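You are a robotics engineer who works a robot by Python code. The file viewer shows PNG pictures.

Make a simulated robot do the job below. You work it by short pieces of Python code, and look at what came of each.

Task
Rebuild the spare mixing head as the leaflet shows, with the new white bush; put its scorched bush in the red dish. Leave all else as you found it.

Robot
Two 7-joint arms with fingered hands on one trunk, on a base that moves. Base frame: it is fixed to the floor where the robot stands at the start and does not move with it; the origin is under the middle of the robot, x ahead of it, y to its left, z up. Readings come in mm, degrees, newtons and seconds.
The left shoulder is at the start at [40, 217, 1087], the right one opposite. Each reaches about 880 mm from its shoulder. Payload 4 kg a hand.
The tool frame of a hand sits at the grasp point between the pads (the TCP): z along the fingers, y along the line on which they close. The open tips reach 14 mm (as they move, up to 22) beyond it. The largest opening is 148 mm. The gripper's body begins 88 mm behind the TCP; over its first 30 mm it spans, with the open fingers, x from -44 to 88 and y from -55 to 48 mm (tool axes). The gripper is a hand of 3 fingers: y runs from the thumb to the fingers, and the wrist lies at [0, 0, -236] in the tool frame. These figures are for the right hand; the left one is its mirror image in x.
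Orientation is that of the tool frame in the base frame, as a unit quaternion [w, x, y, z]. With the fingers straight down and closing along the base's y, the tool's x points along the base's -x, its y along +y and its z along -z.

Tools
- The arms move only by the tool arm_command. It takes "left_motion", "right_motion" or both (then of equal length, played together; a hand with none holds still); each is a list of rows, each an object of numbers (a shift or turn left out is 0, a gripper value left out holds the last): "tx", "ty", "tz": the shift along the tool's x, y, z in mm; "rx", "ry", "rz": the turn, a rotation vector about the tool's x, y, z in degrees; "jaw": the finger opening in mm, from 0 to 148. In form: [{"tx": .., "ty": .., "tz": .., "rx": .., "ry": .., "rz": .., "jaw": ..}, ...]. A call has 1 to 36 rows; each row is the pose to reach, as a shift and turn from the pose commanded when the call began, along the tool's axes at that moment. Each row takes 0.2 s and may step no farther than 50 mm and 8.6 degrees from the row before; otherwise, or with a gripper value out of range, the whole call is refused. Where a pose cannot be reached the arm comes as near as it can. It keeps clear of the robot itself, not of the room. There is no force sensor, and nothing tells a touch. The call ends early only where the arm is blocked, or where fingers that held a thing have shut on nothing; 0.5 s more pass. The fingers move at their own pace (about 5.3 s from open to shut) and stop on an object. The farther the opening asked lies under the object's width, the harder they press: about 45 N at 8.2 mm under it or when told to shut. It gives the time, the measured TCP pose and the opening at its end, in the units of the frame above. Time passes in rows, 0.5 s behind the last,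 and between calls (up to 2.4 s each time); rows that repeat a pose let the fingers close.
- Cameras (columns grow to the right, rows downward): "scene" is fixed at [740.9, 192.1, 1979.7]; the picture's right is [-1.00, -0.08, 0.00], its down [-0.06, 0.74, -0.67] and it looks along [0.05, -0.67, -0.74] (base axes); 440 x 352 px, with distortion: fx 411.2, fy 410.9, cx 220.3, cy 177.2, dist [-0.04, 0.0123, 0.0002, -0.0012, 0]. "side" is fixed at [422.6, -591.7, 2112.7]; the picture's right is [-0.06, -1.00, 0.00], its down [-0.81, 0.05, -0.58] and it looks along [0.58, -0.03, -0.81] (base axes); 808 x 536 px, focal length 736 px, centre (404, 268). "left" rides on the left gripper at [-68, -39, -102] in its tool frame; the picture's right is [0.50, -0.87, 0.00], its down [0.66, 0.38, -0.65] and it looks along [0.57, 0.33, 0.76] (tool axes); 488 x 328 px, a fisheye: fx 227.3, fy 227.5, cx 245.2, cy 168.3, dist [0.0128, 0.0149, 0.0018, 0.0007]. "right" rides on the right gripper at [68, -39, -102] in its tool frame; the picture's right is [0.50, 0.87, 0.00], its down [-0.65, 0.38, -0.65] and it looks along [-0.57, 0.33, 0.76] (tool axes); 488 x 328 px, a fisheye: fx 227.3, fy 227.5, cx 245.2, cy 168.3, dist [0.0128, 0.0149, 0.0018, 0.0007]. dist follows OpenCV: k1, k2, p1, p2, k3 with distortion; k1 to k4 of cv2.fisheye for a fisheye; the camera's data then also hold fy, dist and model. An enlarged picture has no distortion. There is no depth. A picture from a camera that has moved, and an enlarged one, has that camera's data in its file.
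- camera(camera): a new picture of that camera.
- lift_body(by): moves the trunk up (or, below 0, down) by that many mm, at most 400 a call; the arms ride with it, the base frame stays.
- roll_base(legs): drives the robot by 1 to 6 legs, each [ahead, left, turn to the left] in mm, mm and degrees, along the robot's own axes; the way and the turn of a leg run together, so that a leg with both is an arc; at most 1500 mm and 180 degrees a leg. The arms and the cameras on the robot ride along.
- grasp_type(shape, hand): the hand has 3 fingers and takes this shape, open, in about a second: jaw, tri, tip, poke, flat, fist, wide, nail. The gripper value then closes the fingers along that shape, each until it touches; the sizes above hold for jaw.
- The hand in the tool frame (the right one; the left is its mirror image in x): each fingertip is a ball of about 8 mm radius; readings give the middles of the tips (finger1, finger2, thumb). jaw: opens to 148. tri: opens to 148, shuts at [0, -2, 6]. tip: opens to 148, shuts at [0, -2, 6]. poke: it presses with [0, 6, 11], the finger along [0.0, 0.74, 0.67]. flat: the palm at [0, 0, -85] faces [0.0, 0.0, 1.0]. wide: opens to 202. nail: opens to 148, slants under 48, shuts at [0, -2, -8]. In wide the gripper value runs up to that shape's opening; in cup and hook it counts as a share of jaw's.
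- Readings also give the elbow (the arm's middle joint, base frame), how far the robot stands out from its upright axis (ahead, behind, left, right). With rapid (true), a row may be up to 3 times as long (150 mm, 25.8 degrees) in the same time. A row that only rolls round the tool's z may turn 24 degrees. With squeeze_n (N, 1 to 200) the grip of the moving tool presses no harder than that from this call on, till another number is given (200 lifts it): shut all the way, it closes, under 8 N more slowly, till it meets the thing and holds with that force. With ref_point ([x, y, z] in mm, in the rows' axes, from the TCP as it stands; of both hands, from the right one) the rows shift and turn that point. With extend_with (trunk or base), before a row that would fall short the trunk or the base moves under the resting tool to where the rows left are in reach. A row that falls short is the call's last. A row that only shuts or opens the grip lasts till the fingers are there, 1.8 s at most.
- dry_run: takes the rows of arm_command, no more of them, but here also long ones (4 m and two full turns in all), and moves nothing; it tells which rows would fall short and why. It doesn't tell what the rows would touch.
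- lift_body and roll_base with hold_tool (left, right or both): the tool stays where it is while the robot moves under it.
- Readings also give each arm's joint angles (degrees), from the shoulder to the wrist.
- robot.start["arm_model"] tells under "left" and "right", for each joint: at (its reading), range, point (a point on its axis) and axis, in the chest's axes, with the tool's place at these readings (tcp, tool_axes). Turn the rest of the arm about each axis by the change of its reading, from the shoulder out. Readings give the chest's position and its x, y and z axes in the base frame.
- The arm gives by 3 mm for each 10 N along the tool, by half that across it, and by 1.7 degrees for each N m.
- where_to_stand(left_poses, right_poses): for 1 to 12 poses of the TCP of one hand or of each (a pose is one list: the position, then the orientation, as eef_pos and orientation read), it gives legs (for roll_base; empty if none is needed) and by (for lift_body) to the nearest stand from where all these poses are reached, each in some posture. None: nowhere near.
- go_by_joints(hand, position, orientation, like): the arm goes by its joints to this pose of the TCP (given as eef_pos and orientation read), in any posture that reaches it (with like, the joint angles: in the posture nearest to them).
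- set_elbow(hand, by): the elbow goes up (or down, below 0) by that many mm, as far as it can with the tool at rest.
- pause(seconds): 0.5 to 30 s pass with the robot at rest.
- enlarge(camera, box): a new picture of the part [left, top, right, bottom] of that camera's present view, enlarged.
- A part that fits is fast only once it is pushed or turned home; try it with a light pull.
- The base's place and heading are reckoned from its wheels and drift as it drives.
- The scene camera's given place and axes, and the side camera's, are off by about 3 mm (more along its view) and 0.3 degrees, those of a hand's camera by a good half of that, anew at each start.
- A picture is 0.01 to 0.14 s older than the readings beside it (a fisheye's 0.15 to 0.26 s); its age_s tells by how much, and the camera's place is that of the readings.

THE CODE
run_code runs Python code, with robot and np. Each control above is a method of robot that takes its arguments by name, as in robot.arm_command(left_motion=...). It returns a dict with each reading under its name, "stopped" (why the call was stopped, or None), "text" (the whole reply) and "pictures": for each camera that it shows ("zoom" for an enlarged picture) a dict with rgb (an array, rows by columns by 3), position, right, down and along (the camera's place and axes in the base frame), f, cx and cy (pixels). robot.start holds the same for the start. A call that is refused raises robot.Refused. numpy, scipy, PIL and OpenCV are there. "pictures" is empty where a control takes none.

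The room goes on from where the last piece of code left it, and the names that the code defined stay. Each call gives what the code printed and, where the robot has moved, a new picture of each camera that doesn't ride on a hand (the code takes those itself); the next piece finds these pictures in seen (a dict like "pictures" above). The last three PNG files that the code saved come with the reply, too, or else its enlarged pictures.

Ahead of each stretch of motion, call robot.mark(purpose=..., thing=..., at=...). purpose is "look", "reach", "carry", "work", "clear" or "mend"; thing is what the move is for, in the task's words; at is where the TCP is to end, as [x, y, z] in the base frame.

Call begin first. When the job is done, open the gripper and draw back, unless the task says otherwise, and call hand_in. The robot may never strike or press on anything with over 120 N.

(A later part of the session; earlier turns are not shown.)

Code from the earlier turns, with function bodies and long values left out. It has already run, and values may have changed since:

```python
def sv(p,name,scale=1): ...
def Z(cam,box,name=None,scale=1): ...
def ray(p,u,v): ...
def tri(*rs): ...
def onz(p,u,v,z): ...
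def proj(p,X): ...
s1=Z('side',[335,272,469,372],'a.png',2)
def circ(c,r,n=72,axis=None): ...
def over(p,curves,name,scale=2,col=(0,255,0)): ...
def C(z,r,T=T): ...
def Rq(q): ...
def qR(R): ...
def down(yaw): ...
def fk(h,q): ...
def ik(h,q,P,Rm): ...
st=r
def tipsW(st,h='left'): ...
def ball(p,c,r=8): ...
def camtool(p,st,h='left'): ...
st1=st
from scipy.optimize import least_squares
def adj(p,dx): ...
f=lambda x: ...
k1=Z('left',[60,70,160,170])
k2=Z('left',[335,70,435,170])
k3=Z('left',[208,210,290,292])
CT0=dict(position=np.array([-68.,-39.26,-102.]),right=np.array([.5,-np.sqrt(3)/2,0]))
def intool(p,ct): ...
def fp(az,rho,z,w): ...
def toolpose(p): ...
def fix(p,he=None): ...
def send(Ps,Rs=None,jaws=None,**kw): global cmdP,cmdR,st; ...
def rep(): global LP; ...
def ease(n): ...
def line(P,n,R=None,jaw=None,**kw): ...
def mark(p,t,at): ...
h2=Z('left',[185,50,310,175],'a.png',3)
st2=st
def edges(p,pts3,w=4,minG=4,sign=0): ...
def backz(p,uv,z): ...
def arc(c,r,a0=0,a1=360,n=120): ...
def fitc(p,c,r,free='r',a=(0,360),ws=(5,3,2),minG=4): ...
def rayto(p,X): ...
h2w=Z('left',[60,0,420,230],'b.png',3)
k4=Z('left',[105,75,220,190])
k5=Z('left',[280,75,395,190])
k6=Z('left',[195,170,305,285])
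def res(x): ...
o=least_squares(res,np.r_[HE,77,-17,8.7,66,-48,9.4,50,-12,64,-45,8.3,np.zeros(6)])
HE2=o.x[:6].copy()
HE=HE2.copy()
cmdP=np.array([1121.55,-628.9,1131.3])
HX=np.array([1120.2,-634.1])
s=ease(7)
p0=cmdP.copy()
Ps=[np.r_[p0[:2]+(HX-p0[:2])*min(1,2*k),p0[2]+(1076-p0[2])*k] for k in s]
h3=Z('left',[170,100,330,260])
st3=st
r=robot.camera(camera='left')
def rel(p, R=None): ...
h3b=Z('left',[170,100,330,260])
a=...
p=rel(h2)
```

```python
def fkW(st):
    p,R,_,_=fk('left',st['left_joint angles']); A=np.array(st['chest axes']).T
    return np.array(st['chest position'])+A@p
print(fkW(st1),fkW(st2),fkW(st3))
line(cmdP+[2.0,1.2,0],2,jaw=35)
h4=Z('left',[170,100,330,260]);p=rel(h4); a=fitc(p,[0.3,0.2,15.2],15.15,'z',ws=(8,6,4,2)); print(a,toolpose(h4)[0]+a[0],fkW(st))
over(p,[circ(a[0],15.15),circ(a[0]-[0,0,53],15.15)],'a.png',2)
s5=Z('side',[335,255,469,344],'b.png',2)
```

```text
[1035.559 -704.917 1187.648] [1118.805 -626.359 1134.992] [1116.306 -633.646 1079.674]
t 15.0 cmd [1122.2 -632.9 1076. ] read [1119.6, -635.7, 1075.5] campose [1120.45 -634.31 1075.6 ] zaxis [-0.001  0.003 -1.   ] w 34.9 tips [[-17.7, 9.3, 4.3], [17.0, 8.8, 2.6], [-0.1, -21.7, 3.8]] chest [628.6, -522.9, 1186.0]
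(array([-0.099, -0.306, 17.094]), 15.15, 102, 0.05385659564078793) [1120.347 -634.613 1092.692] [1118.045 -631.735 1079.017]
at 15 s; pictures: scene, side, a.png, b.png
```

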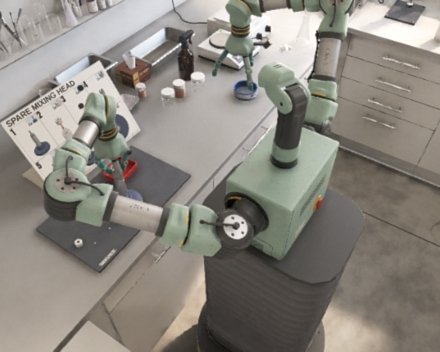

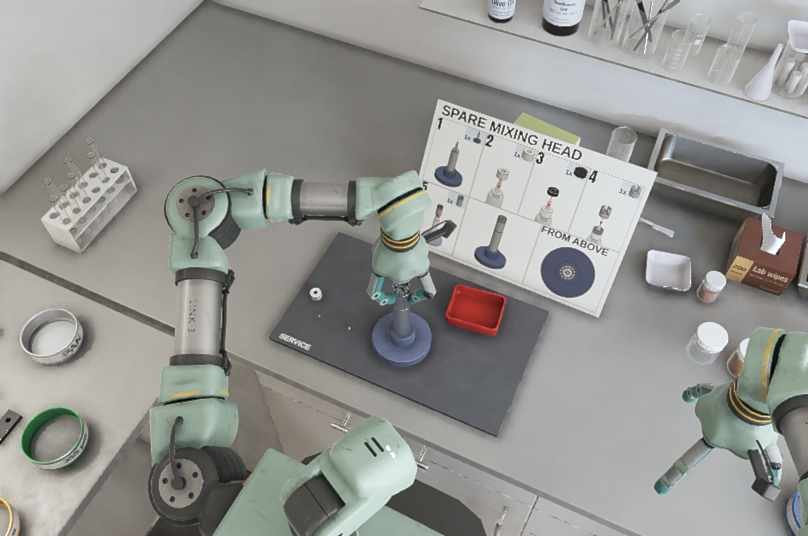

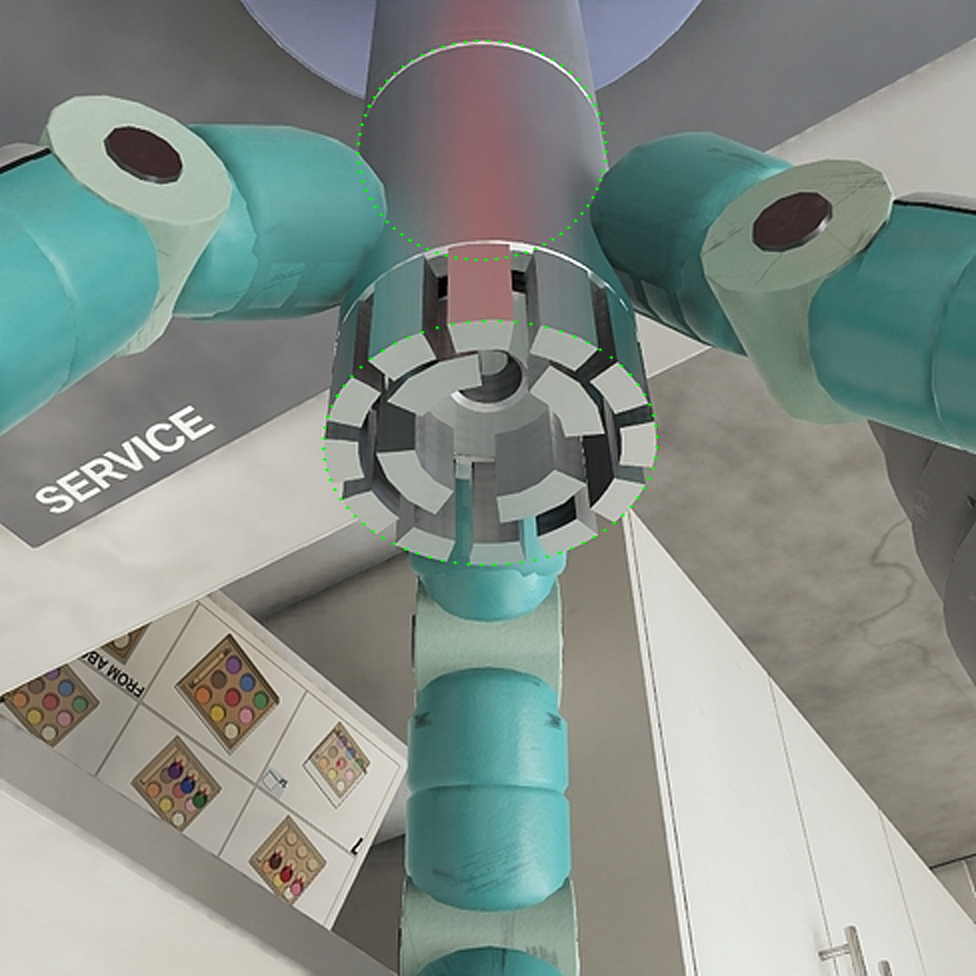

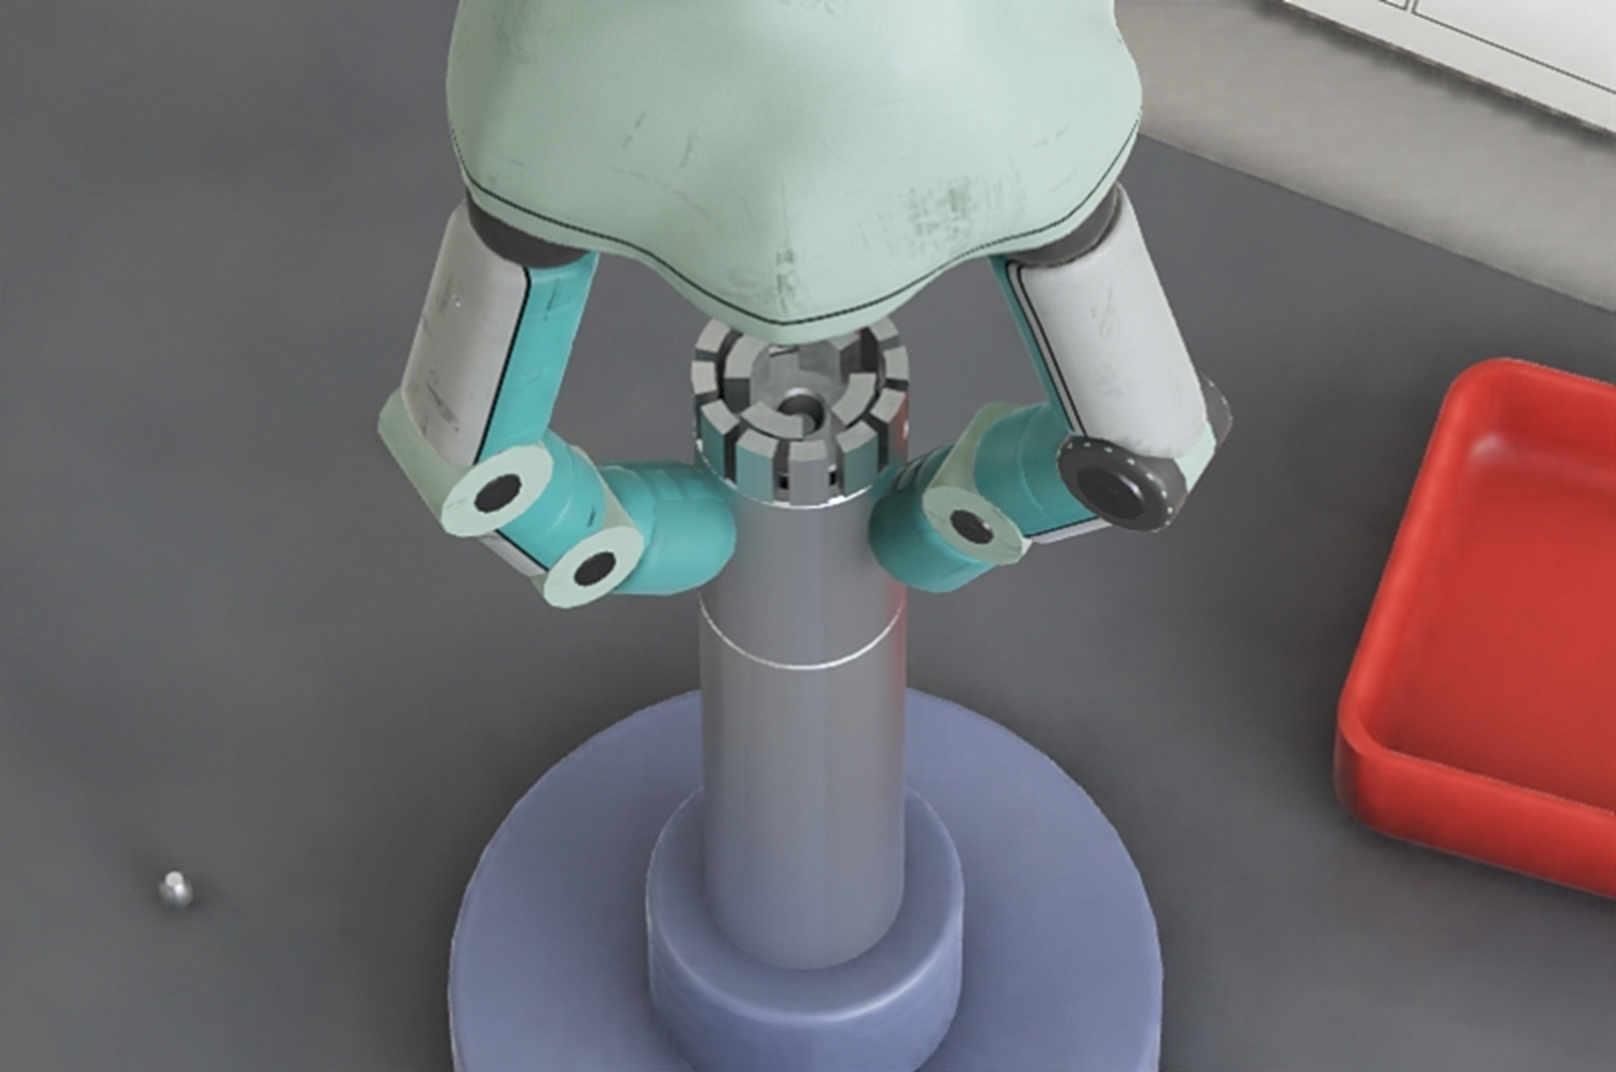

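```python
print(st['text'])
k=Z('left',[205,100,295,190]);kk=intool(k,adj(CT0,HE)); over(kk,[ball(kk,np.array(t)) for t in st['left_fingertips']],'a.png',2)
r=robot.pause(seconds=0.5); print(r['text'])
s5=Z('side',[335,255,469,344],'b.png',2)
```

```text
t: 15.0
left_eef_pos: [1119.6, -635.7, 1075.5]
left_orientation: [-0.001, 0.283, 0.959, 0.001]
left_grip_width: 34.9
left_shape: jaw
left_fingertips: [[-17.7, 9.3, 4.3], [17.0, 8.8, 2.6], [-0.1, -21.7, 3.8]]
left_joint angles: [112.3, 33.3, -99.1, 100.2, -106.7, 109.5, -62.4]
left_elbow: [1116.1, -353.8, 1302.8]
right_eef_pos: [772.7, -1020.6, 1179.5]
right_orientation: [0.0, 0.26, 0.966, 0.002]
right_grip_width: 147.7
right_shape: jaw
right_fingertips: [[70.9, 40.6, 6.6], [-71.0, 40.8, 6.4], [-0.2, -81.5, 5.9]]
right_joint angles: [-8.7, 141.5, 12.2, 108.2, -67.2, 89.2, 85.1]
right_elbow: [501.9, -957.4, 1468.8]
left joints allow a turn about the tool's z of: [110.0, -270.0]
trunk travel left (down, up): [-356.0, 149.0]
robot x, y, heading: [623.9, -517.8, -30.0]
stands out: [578.0, 276.0, 460.0, 518.0]
chest position: [628.6, -522.9, 1186.0]
chest axes: [[0.8637, -0.5039, -0.0038], [0.5039, 0.8637, 0.0008], [0.0029, -0.0026, 1.0]]
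t: 15.5
left_eef_pos: [1119.9, -635.5, 1076.0]
left_orientation: [0.001, 0.282, 0.959, 0.0]
left_grip_width: 35.5
left_shape: jaw
left_fingertips: [[-19.0, 11.0, 4.0], [17.9, 10.7, 4.4], [-1.1, -22.7, 4.3]]
left_joint angles: [112.3, 33.3, -99.1, 100.1, -106.7, 109.6, -62.5]
left_elbow: [1116.2, -350.4, 1302.9]
right_eef_pos: [772.8, -1020.5, 1179.4]
right_orientation: [0.0, 0.26, 0.966, 0.002]
right_grip_width: 147.7
right_shape: jaw
right_fingertips: [[70.9, 40.6, 6.6], [-71.0, 40.8, 6.4], [-0.2, -81.5, 5.9]]
right_joint angles: [-8.7, 141.5, 12.2, 108.2, -67.2, 89.2, 85.1]
right_elbow: [505.2, -958.5, 1466.0]
trunk travel left (down, up): [-356.0, 149.0]
robot x, y, heading: [623.9, -517.8, -30.0]
stands out: [579.0, 276.0, 460.0, 518.0]
chest position: [628.6, -522.8, 1186.0]
chest axes: [[0.8637, -0.5039, -0.0037], [0.5039, 0.8638, 0.0007], [0.0029, -0.0025, 1.0]]
at 16 s; pictures: scene, side, a.png, b.png
```

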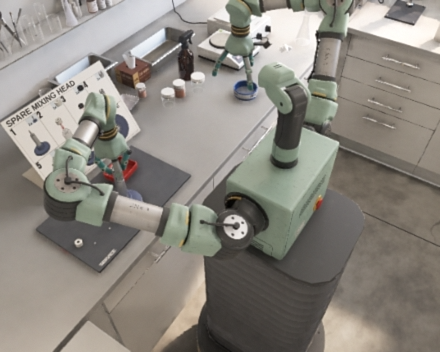

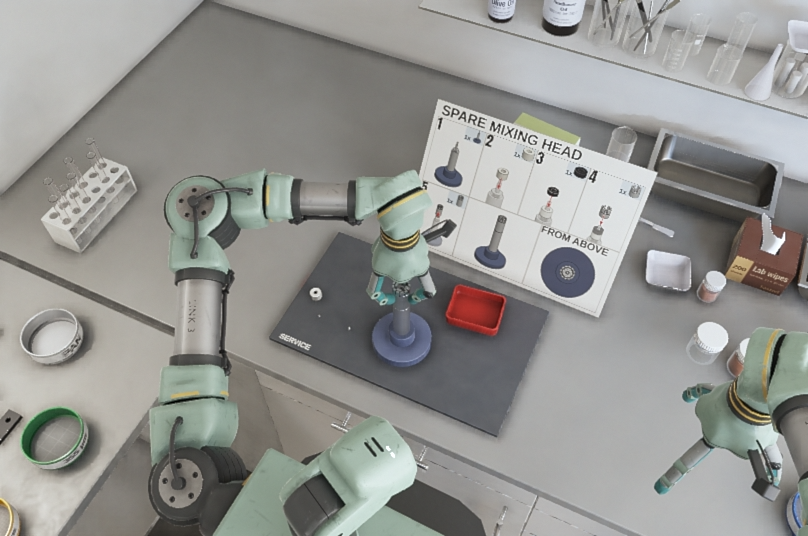

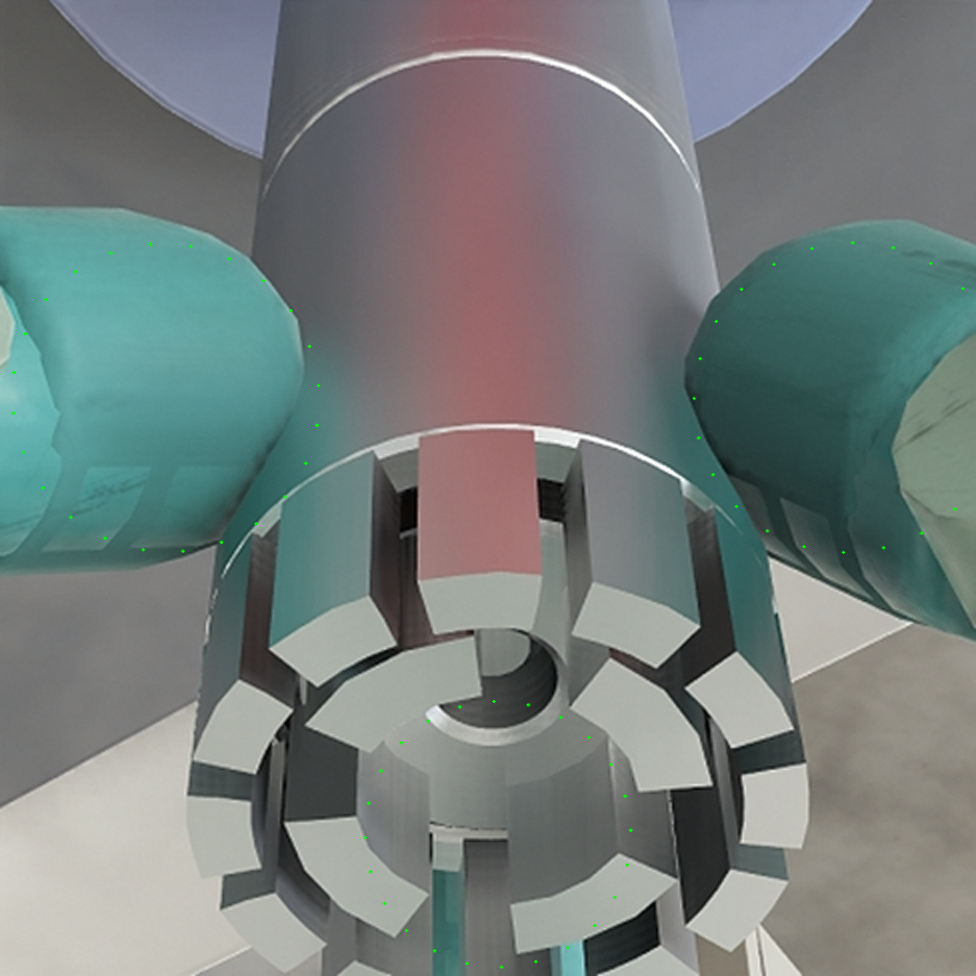

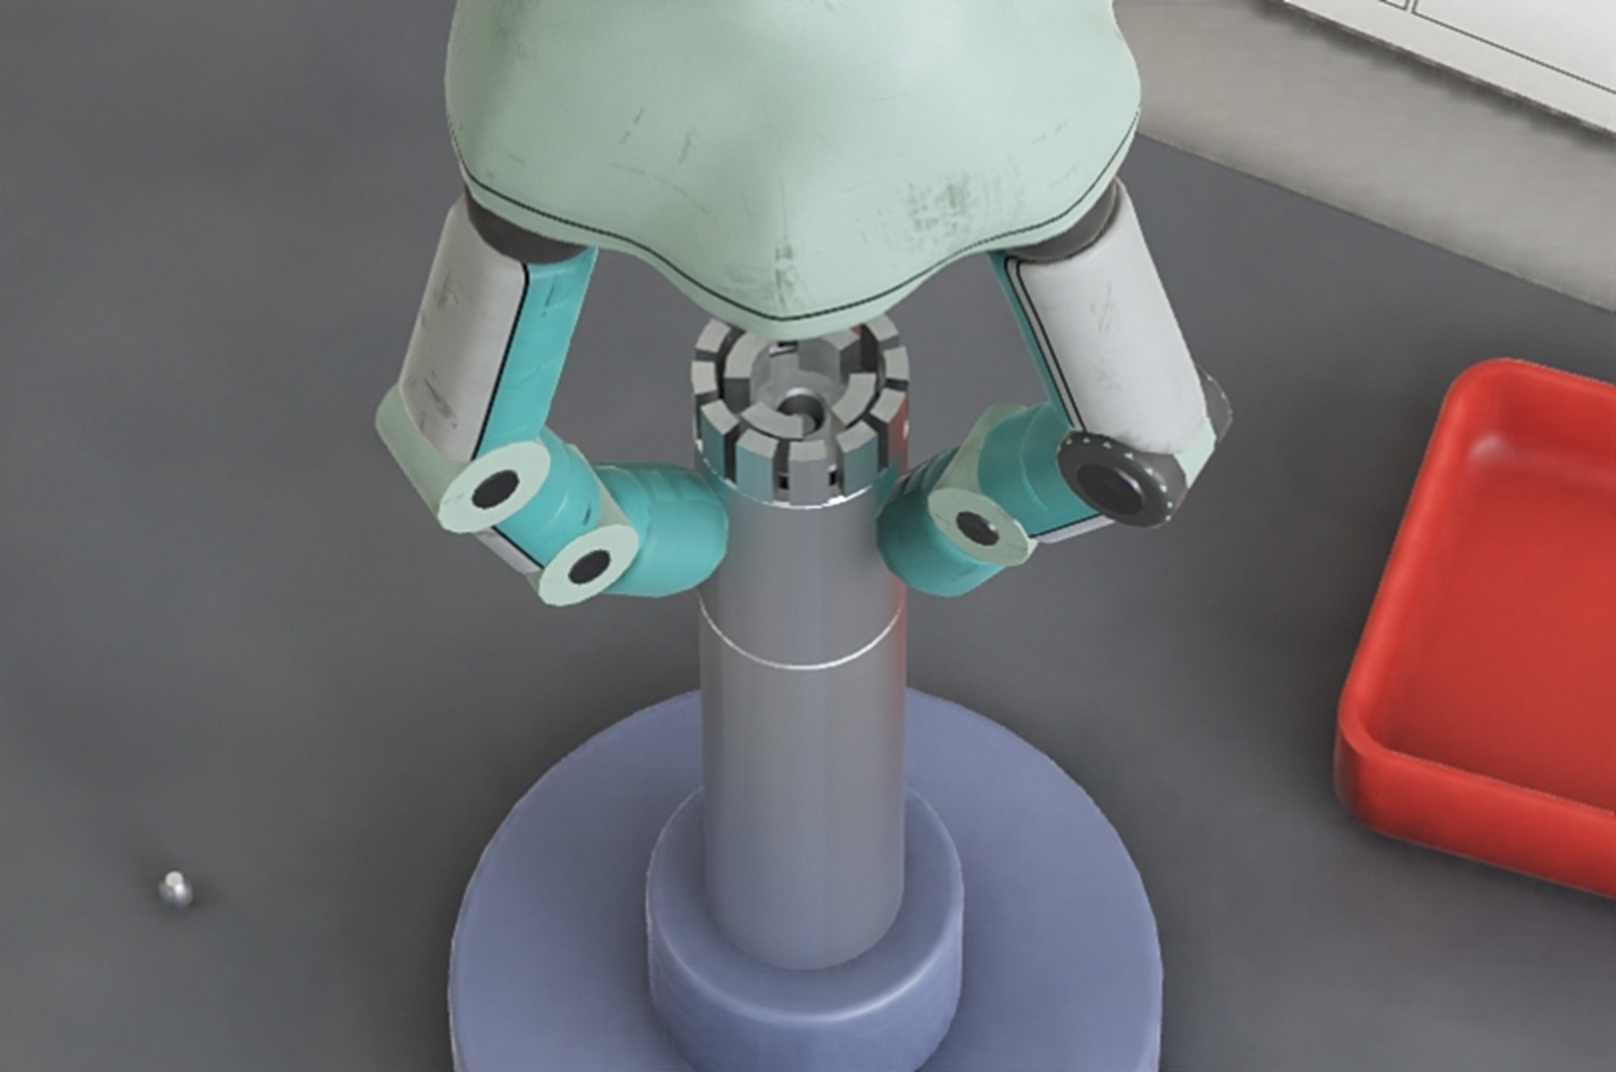

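```python
mark('work','slotted outer sleeve of the mixing head',cmdP+[0,0,60])
p0=cmdP.copy(); GRIP_ST=p0.copy()
send([p0,p0,p0+[0,0,1.5],p0+[0,0,3.5],p0+[0,0,5]],jaws=0,squeeze_n=15)
h5=Z('left',[170,100,330,260]);p=rel(h5); a=fitc(p,[0,0,17],15.15,'z',ws=(8,6,4,2)); print(a,toolpose(h5)[0]+a[0],fkW(st))
over(p,[circ(a[0],15.15),circ(a[0]-[0,0,53],15.15)],'a.png',2)
s5=Z('side',[335,270,469,359],'b.png',2)
```

```text
t 16.9 cmd [1122.2 -632.9 1081. ] read [1121.8, -634.7, 1077.4] campose [1120.54 -633.48 1076.63] zaxis [-0.002  0.005 -1.   ] w 32.1 tips [[-16.9, 10.4, 4.1], [16.5, 8.6, 4.3], [0.7, -22.8, 4.1]] chest [628.7, -523.4, 1185.3]
(array([-1.26 , -0.746, 15.448]), 15.15, 102, 0.06033948422005775) [1119.28  -634.226 1092.075] [1118.106 -631.298 1079.276]
at 17 s; pictures: scene, side, a.png, b.png
```

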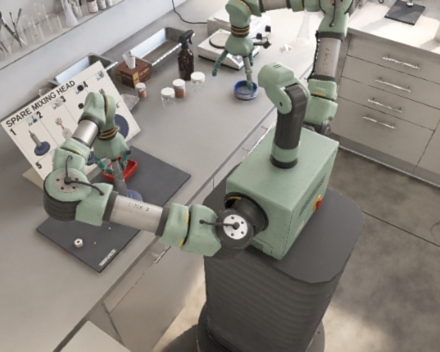

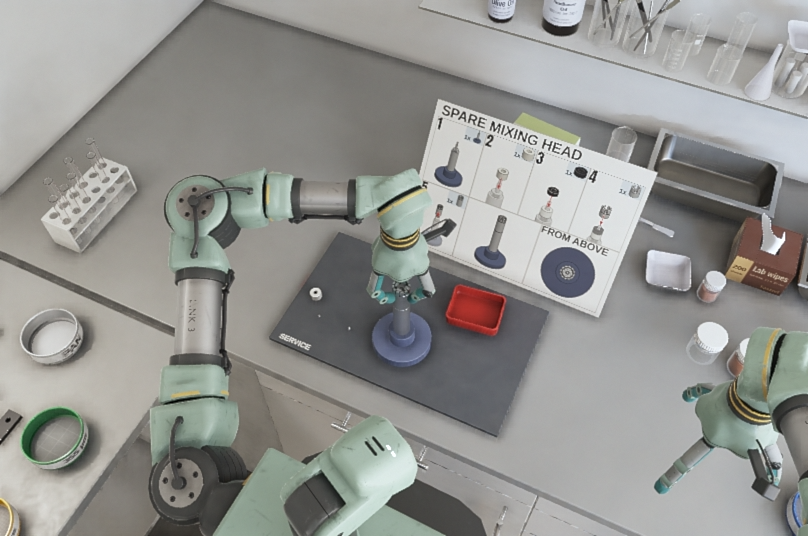

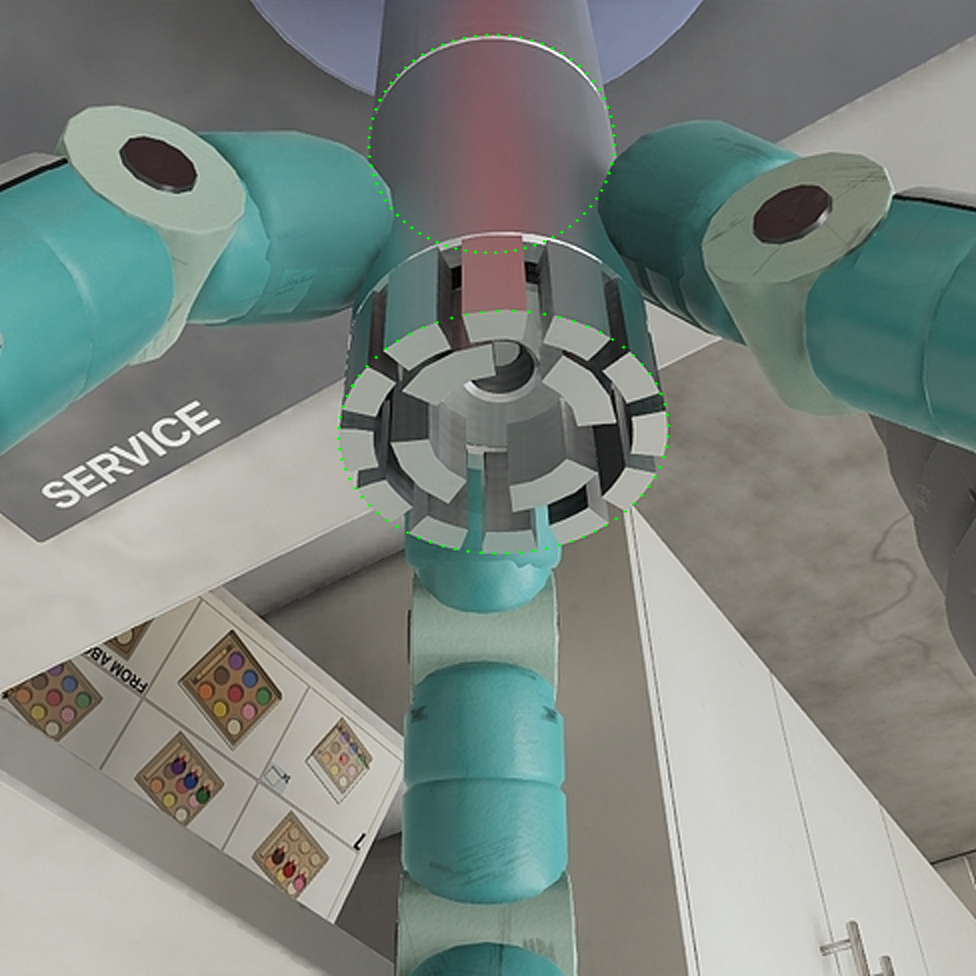

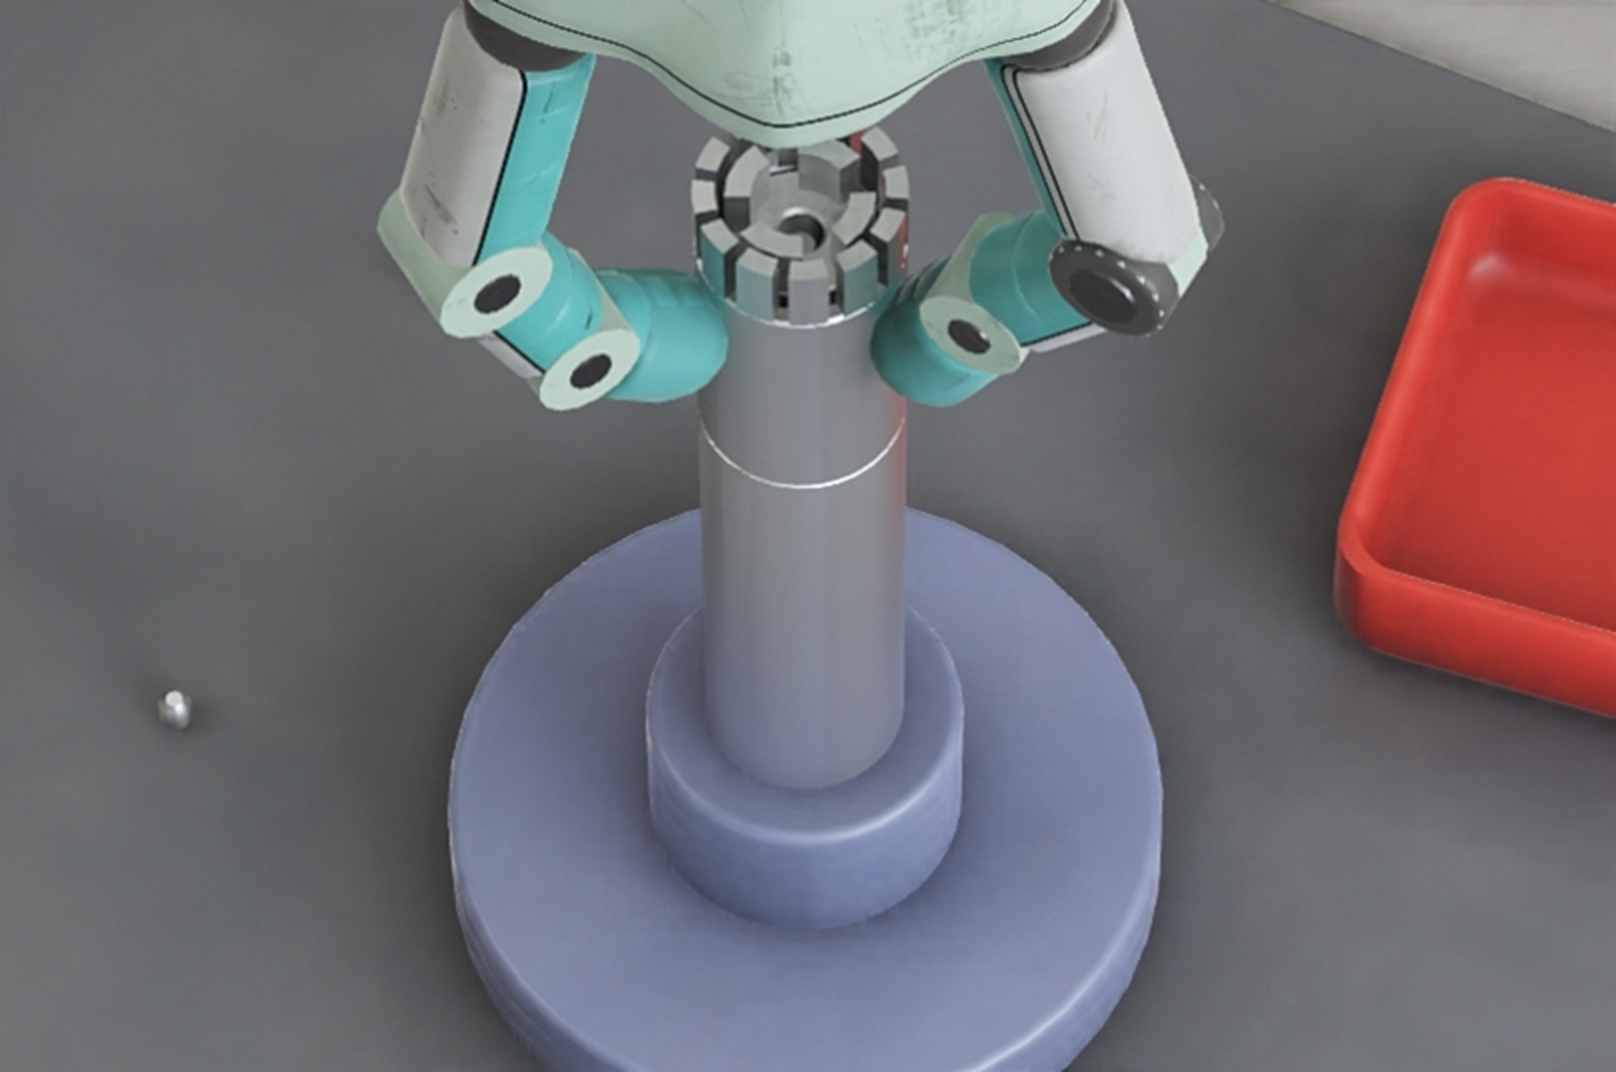

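```python
kA=Z('left',[205,100,295,190],'a.png',2)
z=Z('side',[478,180,523,210],'b.png',2)
z=Z('side',[570,200,645,250],'c.png',2)
s1b=Z('side',[335,272,469,372])
for pp in (s1,s1b):
    g=pp['rgb'].astype(float).mean(2)[:,395:408].mean(1)
    print([ (lo+int(np.argmax(g[lo:hi])), g[lo:hi].round().astype(int).tolist()) for lo,hi in ((128,140),(199,212))], g[503:514].round())
```

```text
[(134, [143, 142, 141, 140, 140, 158, 215, 164, 137, 138, 139, 139]), (205, [137, 138, 138, 137, 133, 147, 216, 198, 146, 140, 143, 143, 143])] [108. 104. 101.  99.  98.  88.  80.  82.  84.  85.  86.]
[(134, [131, 131, 131, 130, 128, 154, 232, 151, 129, 135, 135, 135]), (205, [139, 140, 139, 139, 134, 149, 216, 192, 144, 140, 142, 142, 143])] [105. 102.  99.  97.  96.  86.  78.  81.  83.  83.  84.]
at 17 s; pictures: a.png, b.png, c.png
```

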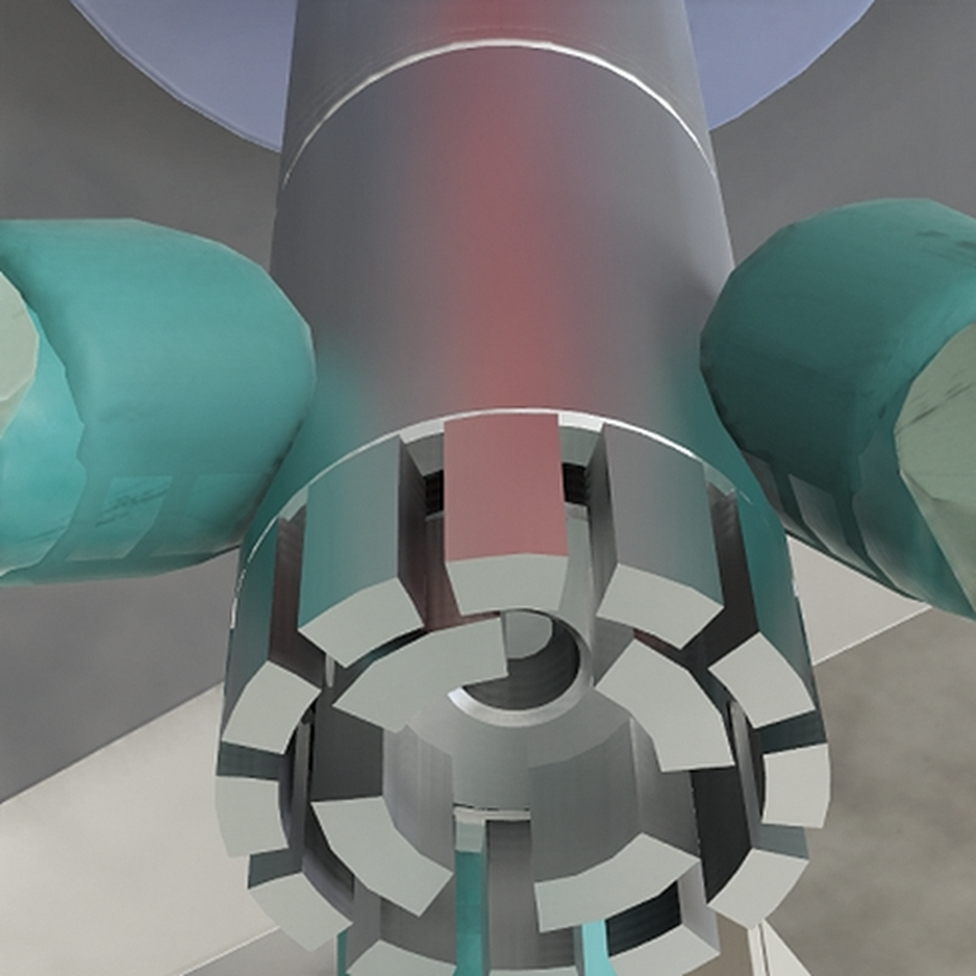

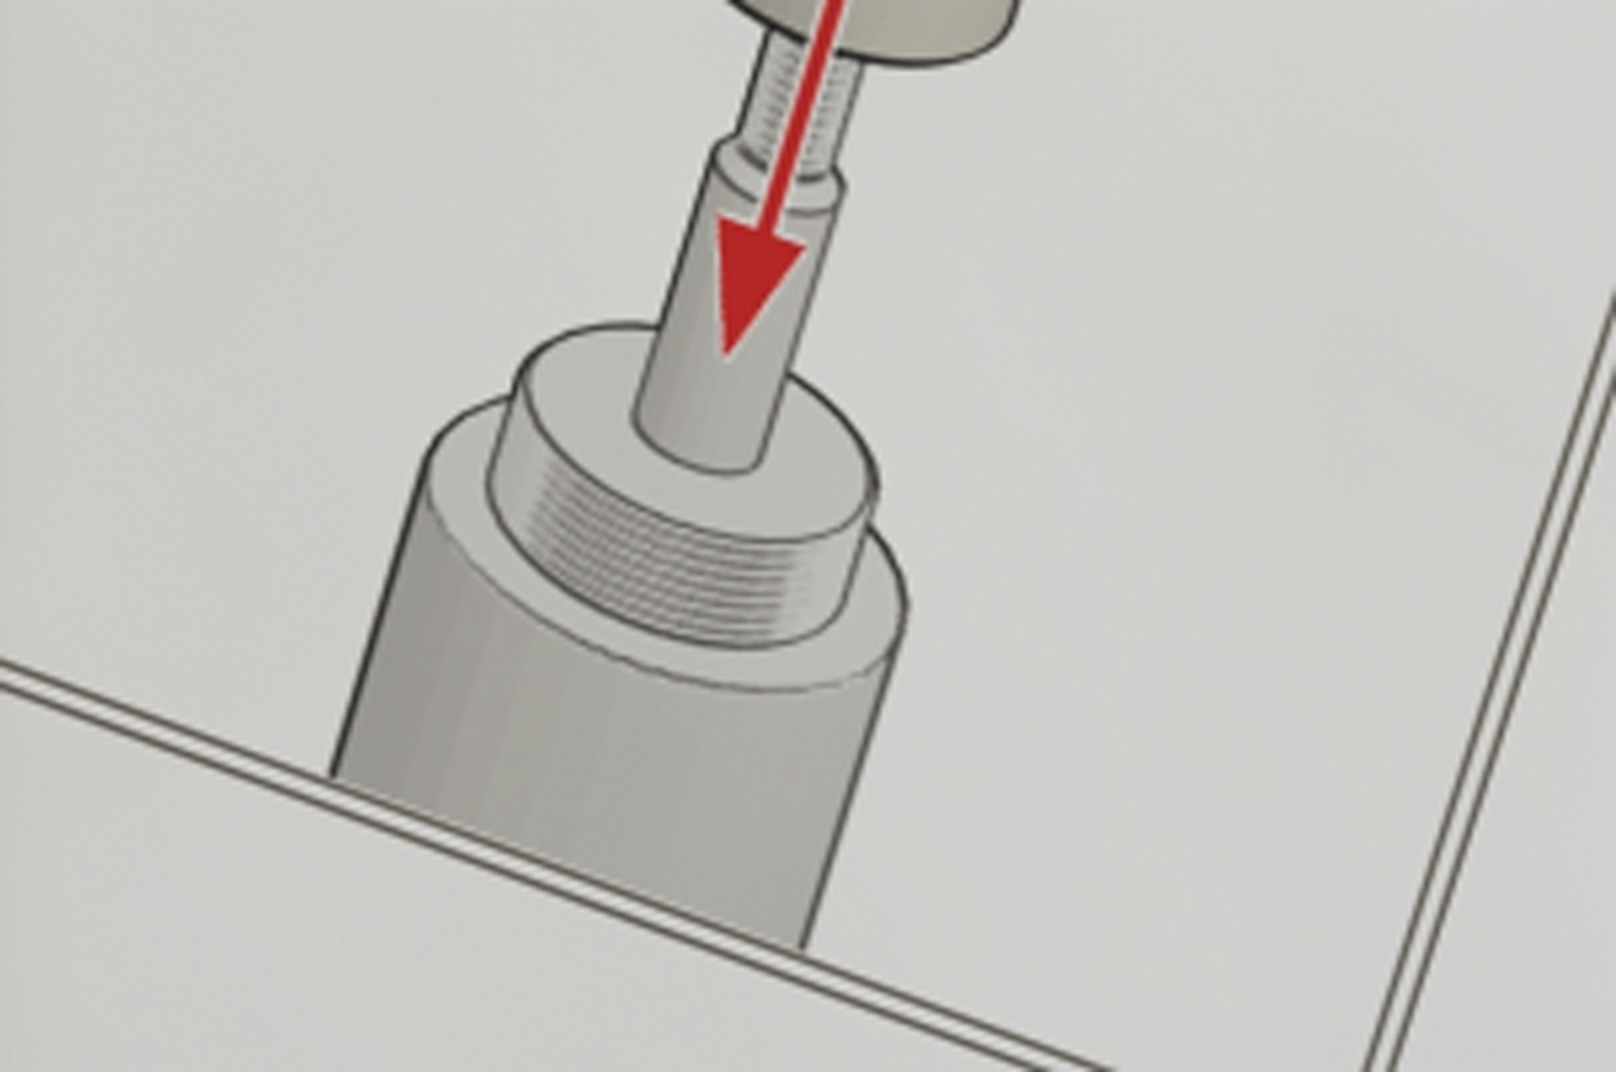

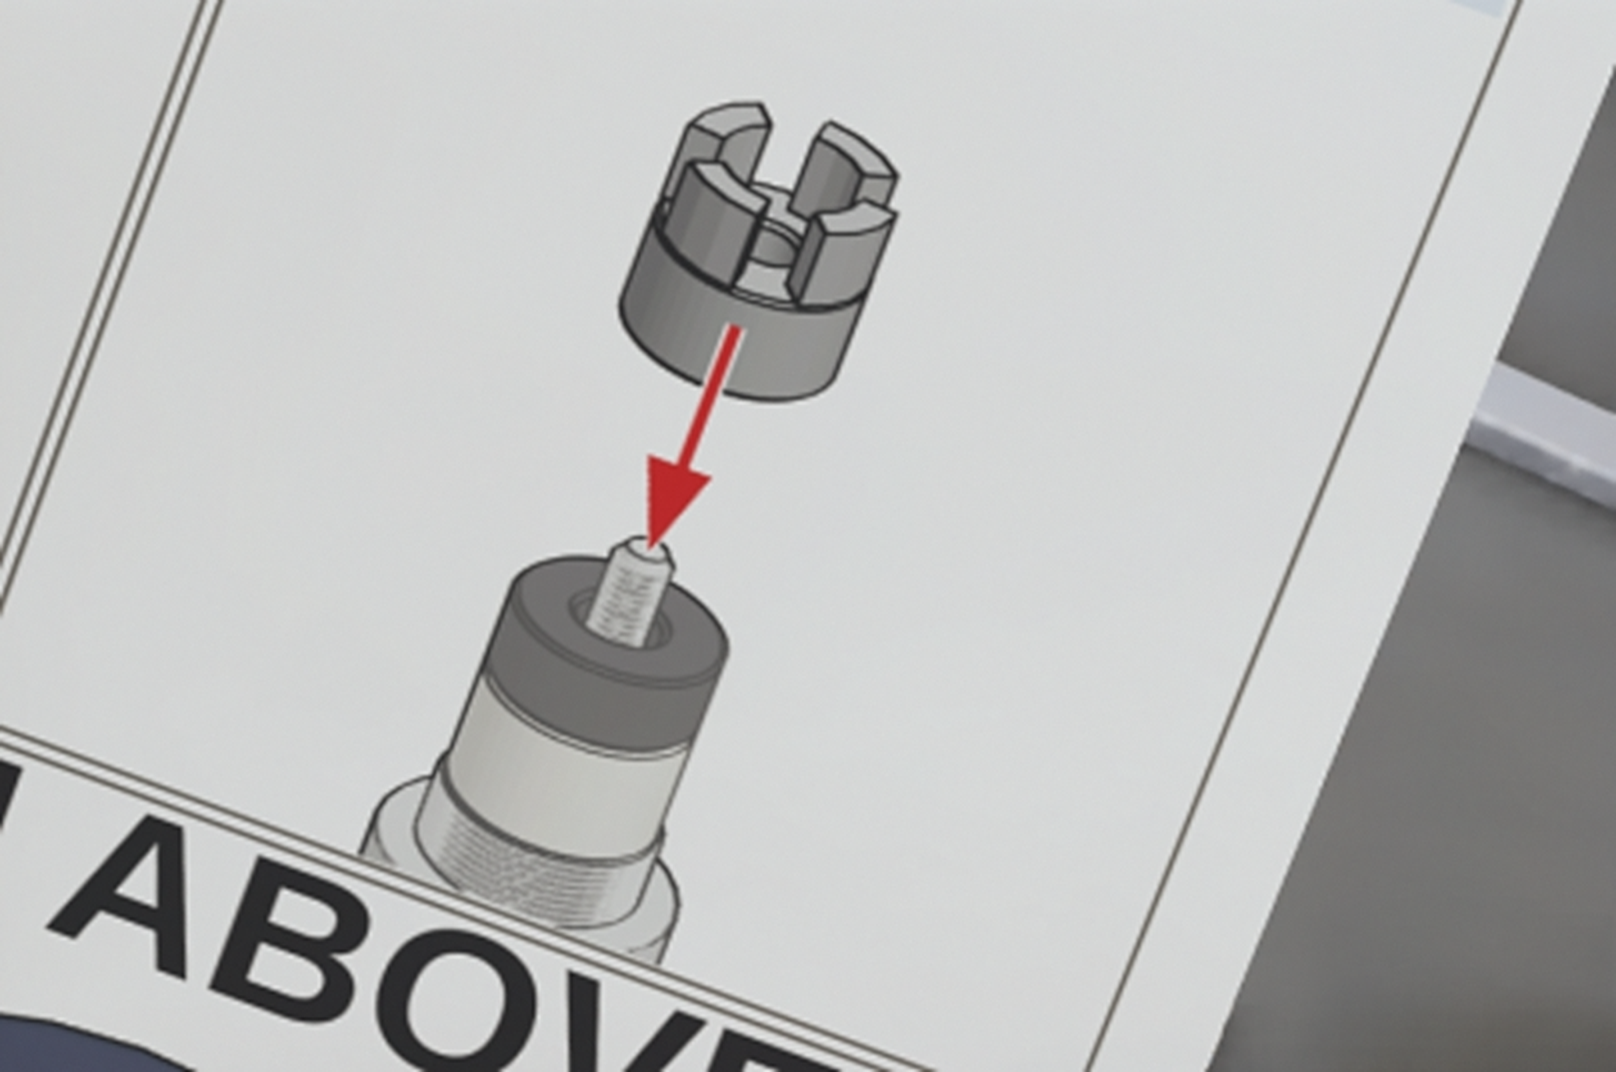

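```python
YAW=-33.
def turn(deg,P=None,step=15,n=None,jaw=None,**kw):
    global YAW
    n=n or max(2,int(np.ceil(abs(deg)/step))+1)
    # trapezoid speed profile
    w=np.minimum(np.minimum(np.arange(1,n+1),np.arange(n,0,-1)),2.0); s=np.cumsum(w)/w.sum()
    P=cmdP if P is None else np.array(P,float); p0=cmdP.copy(); y0=YAW; YAW+=deg
    return send([p0+(P-p0)*k for k in s],[down(y0+deg*k) for k in s],jaw,**kw)
mark('work','slotted outer sleeve of the mixing head',[1120.2,-634.1,1078])
turn(25,[1121.6,-633.3,1077.5],n=4)
h5=Z('left',[170,100,330,260]);p=rel(h5); a=fitc(p,[0,0,16],15.15,'z',ws=(8,6,4,2)); print(a,toolpose(h5)[0]+a[0],toolpose(h5)[1].as_euler('zyx',degrees=True))
over(p,[circ(a[0],15.15),circ(a[0]-[0,0,53],15.15)],'a.png',2)
s5=Z('side',[335,272,469,372],'b.png',2)
```

```text
t 18.3 cmd [1121.6 -633.3 1077.5] read [1122.2, -633.3, 1075.8] campose [1121.61 -633.27 1077.34] zaxis [-0.007 -0.002 -1.   ] w 31.6 tips [[-18.2, 6.1, 4.2], [13.9, 14.1, 3.0], [-0.5, -21.1, 4.3]] chest [629.2, -522.9, 1185.1]
(array([-1.763, -0.574, 15.875]), 15.15, 109, 0.05840665071324658) [1119.846 -633.845 1093.218] [-171.663   -0.395  179.901]
at 18 s; pictures: scene, side, a.png, b.png
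```

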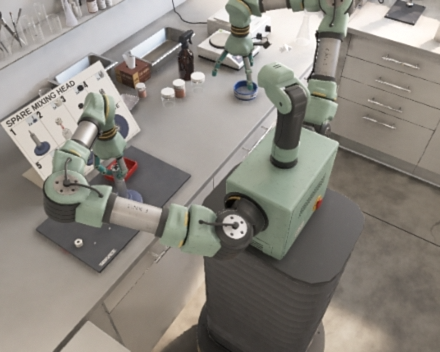

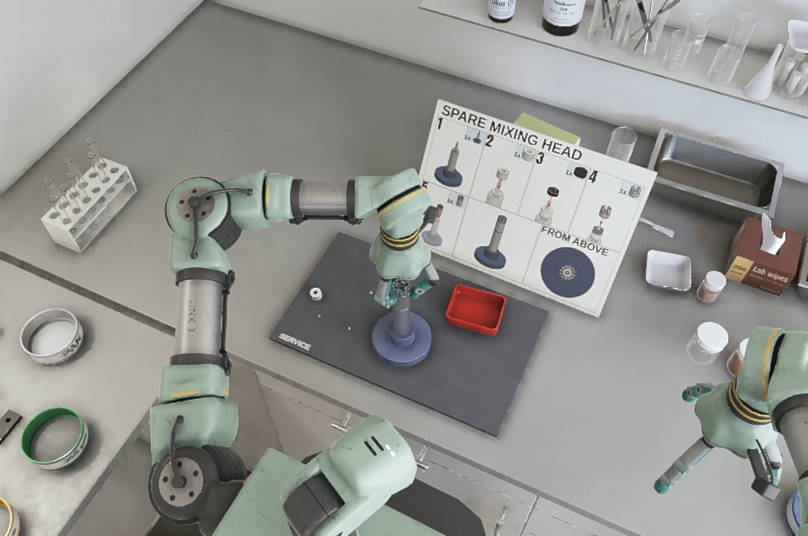

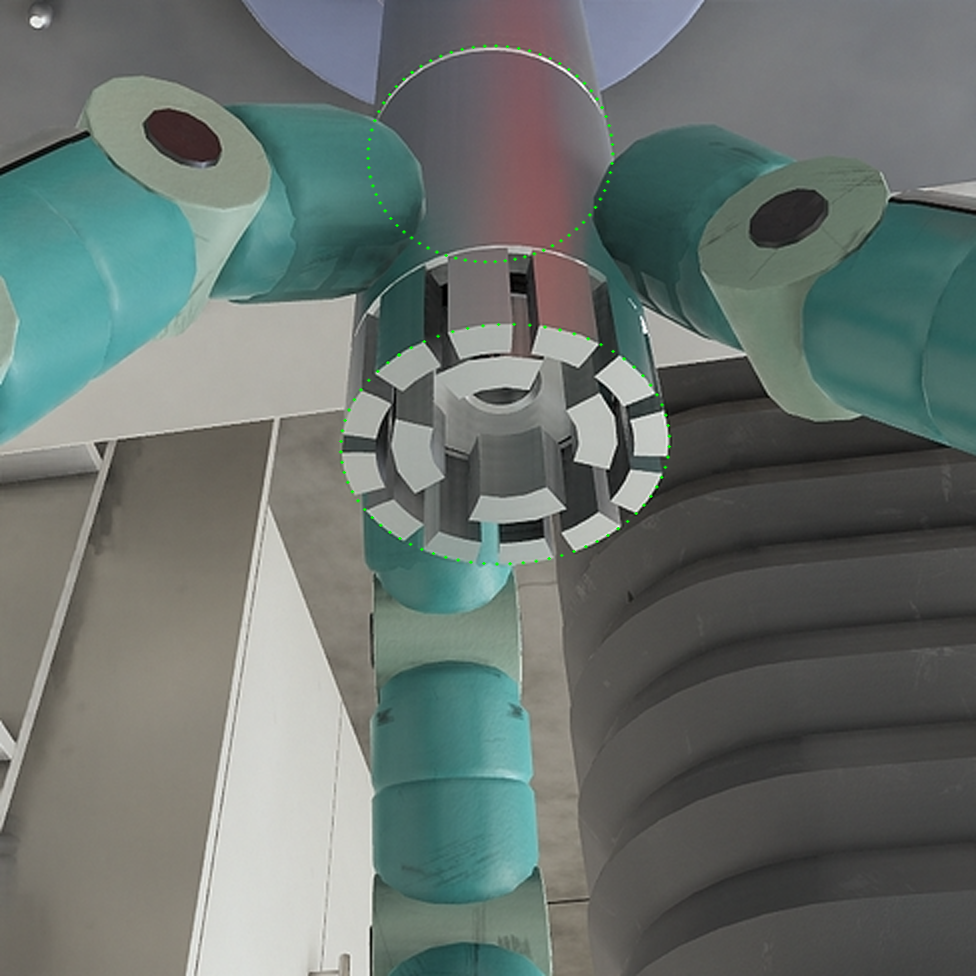

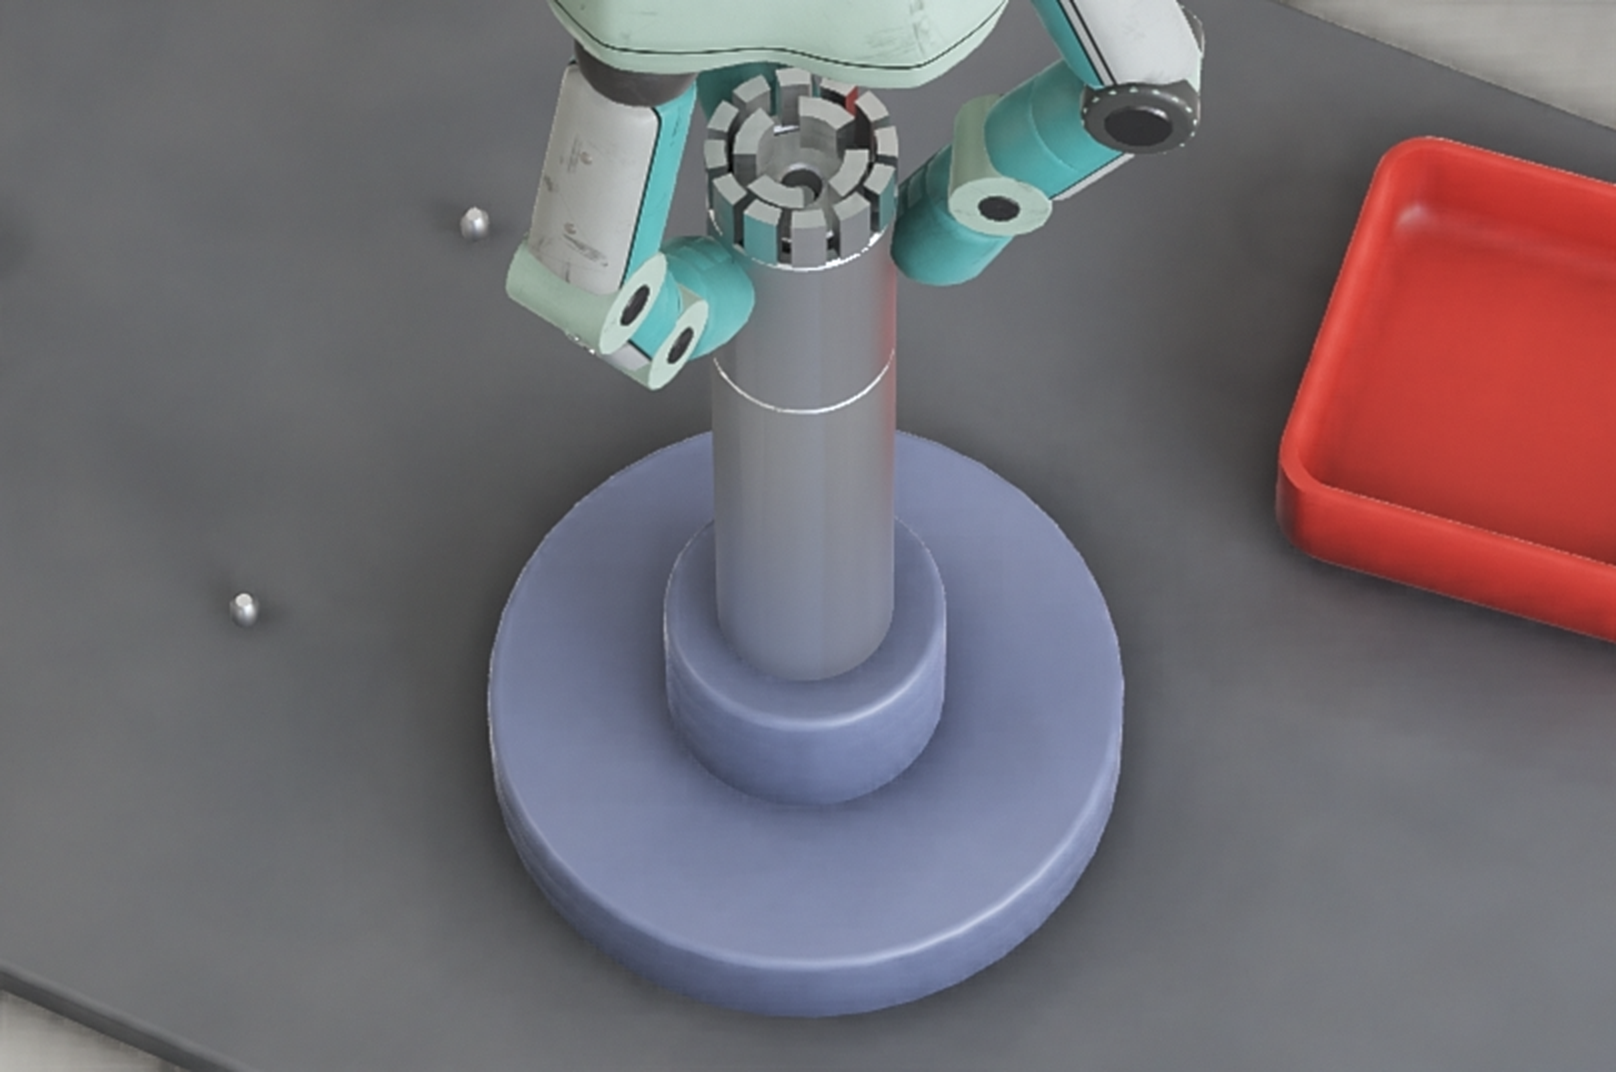

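```python
send([cmdP.copy()],jaws=0,squeeze_n=40)
turn(25,[1120.6,-633.6,1077.5],n=4)
def look(zrel=16,r=15.15,L=53):
    global h5,p,a,s5
    h5=Z('left',[170,100,330,260]);p=rel(h5)
    try:
        a=fitc(p,[0,0,zrel],r,'z',ws=(10,6,4,2)); print(a,toolpose(h5)[0]+a[0],toolpose(h5)[1].as_euler('zyx',degrees=True))
        over(p,[circ(a[0],r),circ(a[0]-[0,0,L],r)],'a.png',2)
    except Exception as e: print(e); sv(h5,'a.png',2)
    s5=Z('side',[335,272,469,372],'b.png',2)
look()
```

```text
t 19.0 cmd [1121.6 -633.3 1077.5] read [1123.5, -633.3, 1075.4] campose [1122.39 -633.84 1075.19] zaxis [-0.005 -0.001 -1.   ] w 31.6 tips [[-15.1, 5.3, 2.8], [15.1, 13.1, 4.6], [1.1, -19.8, 3.5]] chest [630.9, -521.7, 1183.8]
t 20.6 cmd [1120.6 -633.6 1077.5] read [1123.7, -633.0, 1074.9] campose [1122.45 -633.61 1074.24] zaxis [-0.006 -0.002 -1.   ] w 27.5 tips [[9.4, 19.8, -6.1], [29.6, -9.9, 1.7], [0.6, -10.1, -1.0]] chest [630.7, -520.8, 1184.6]
(array([ 2.152,  0.087, 17.767]), 15.15, 46, 0.21131301333932928) [1124.606 -633.525 1092.003] [162.938  -0.349 179.892]
at 21 s; pictures: scene, side, a.png, b.png
```

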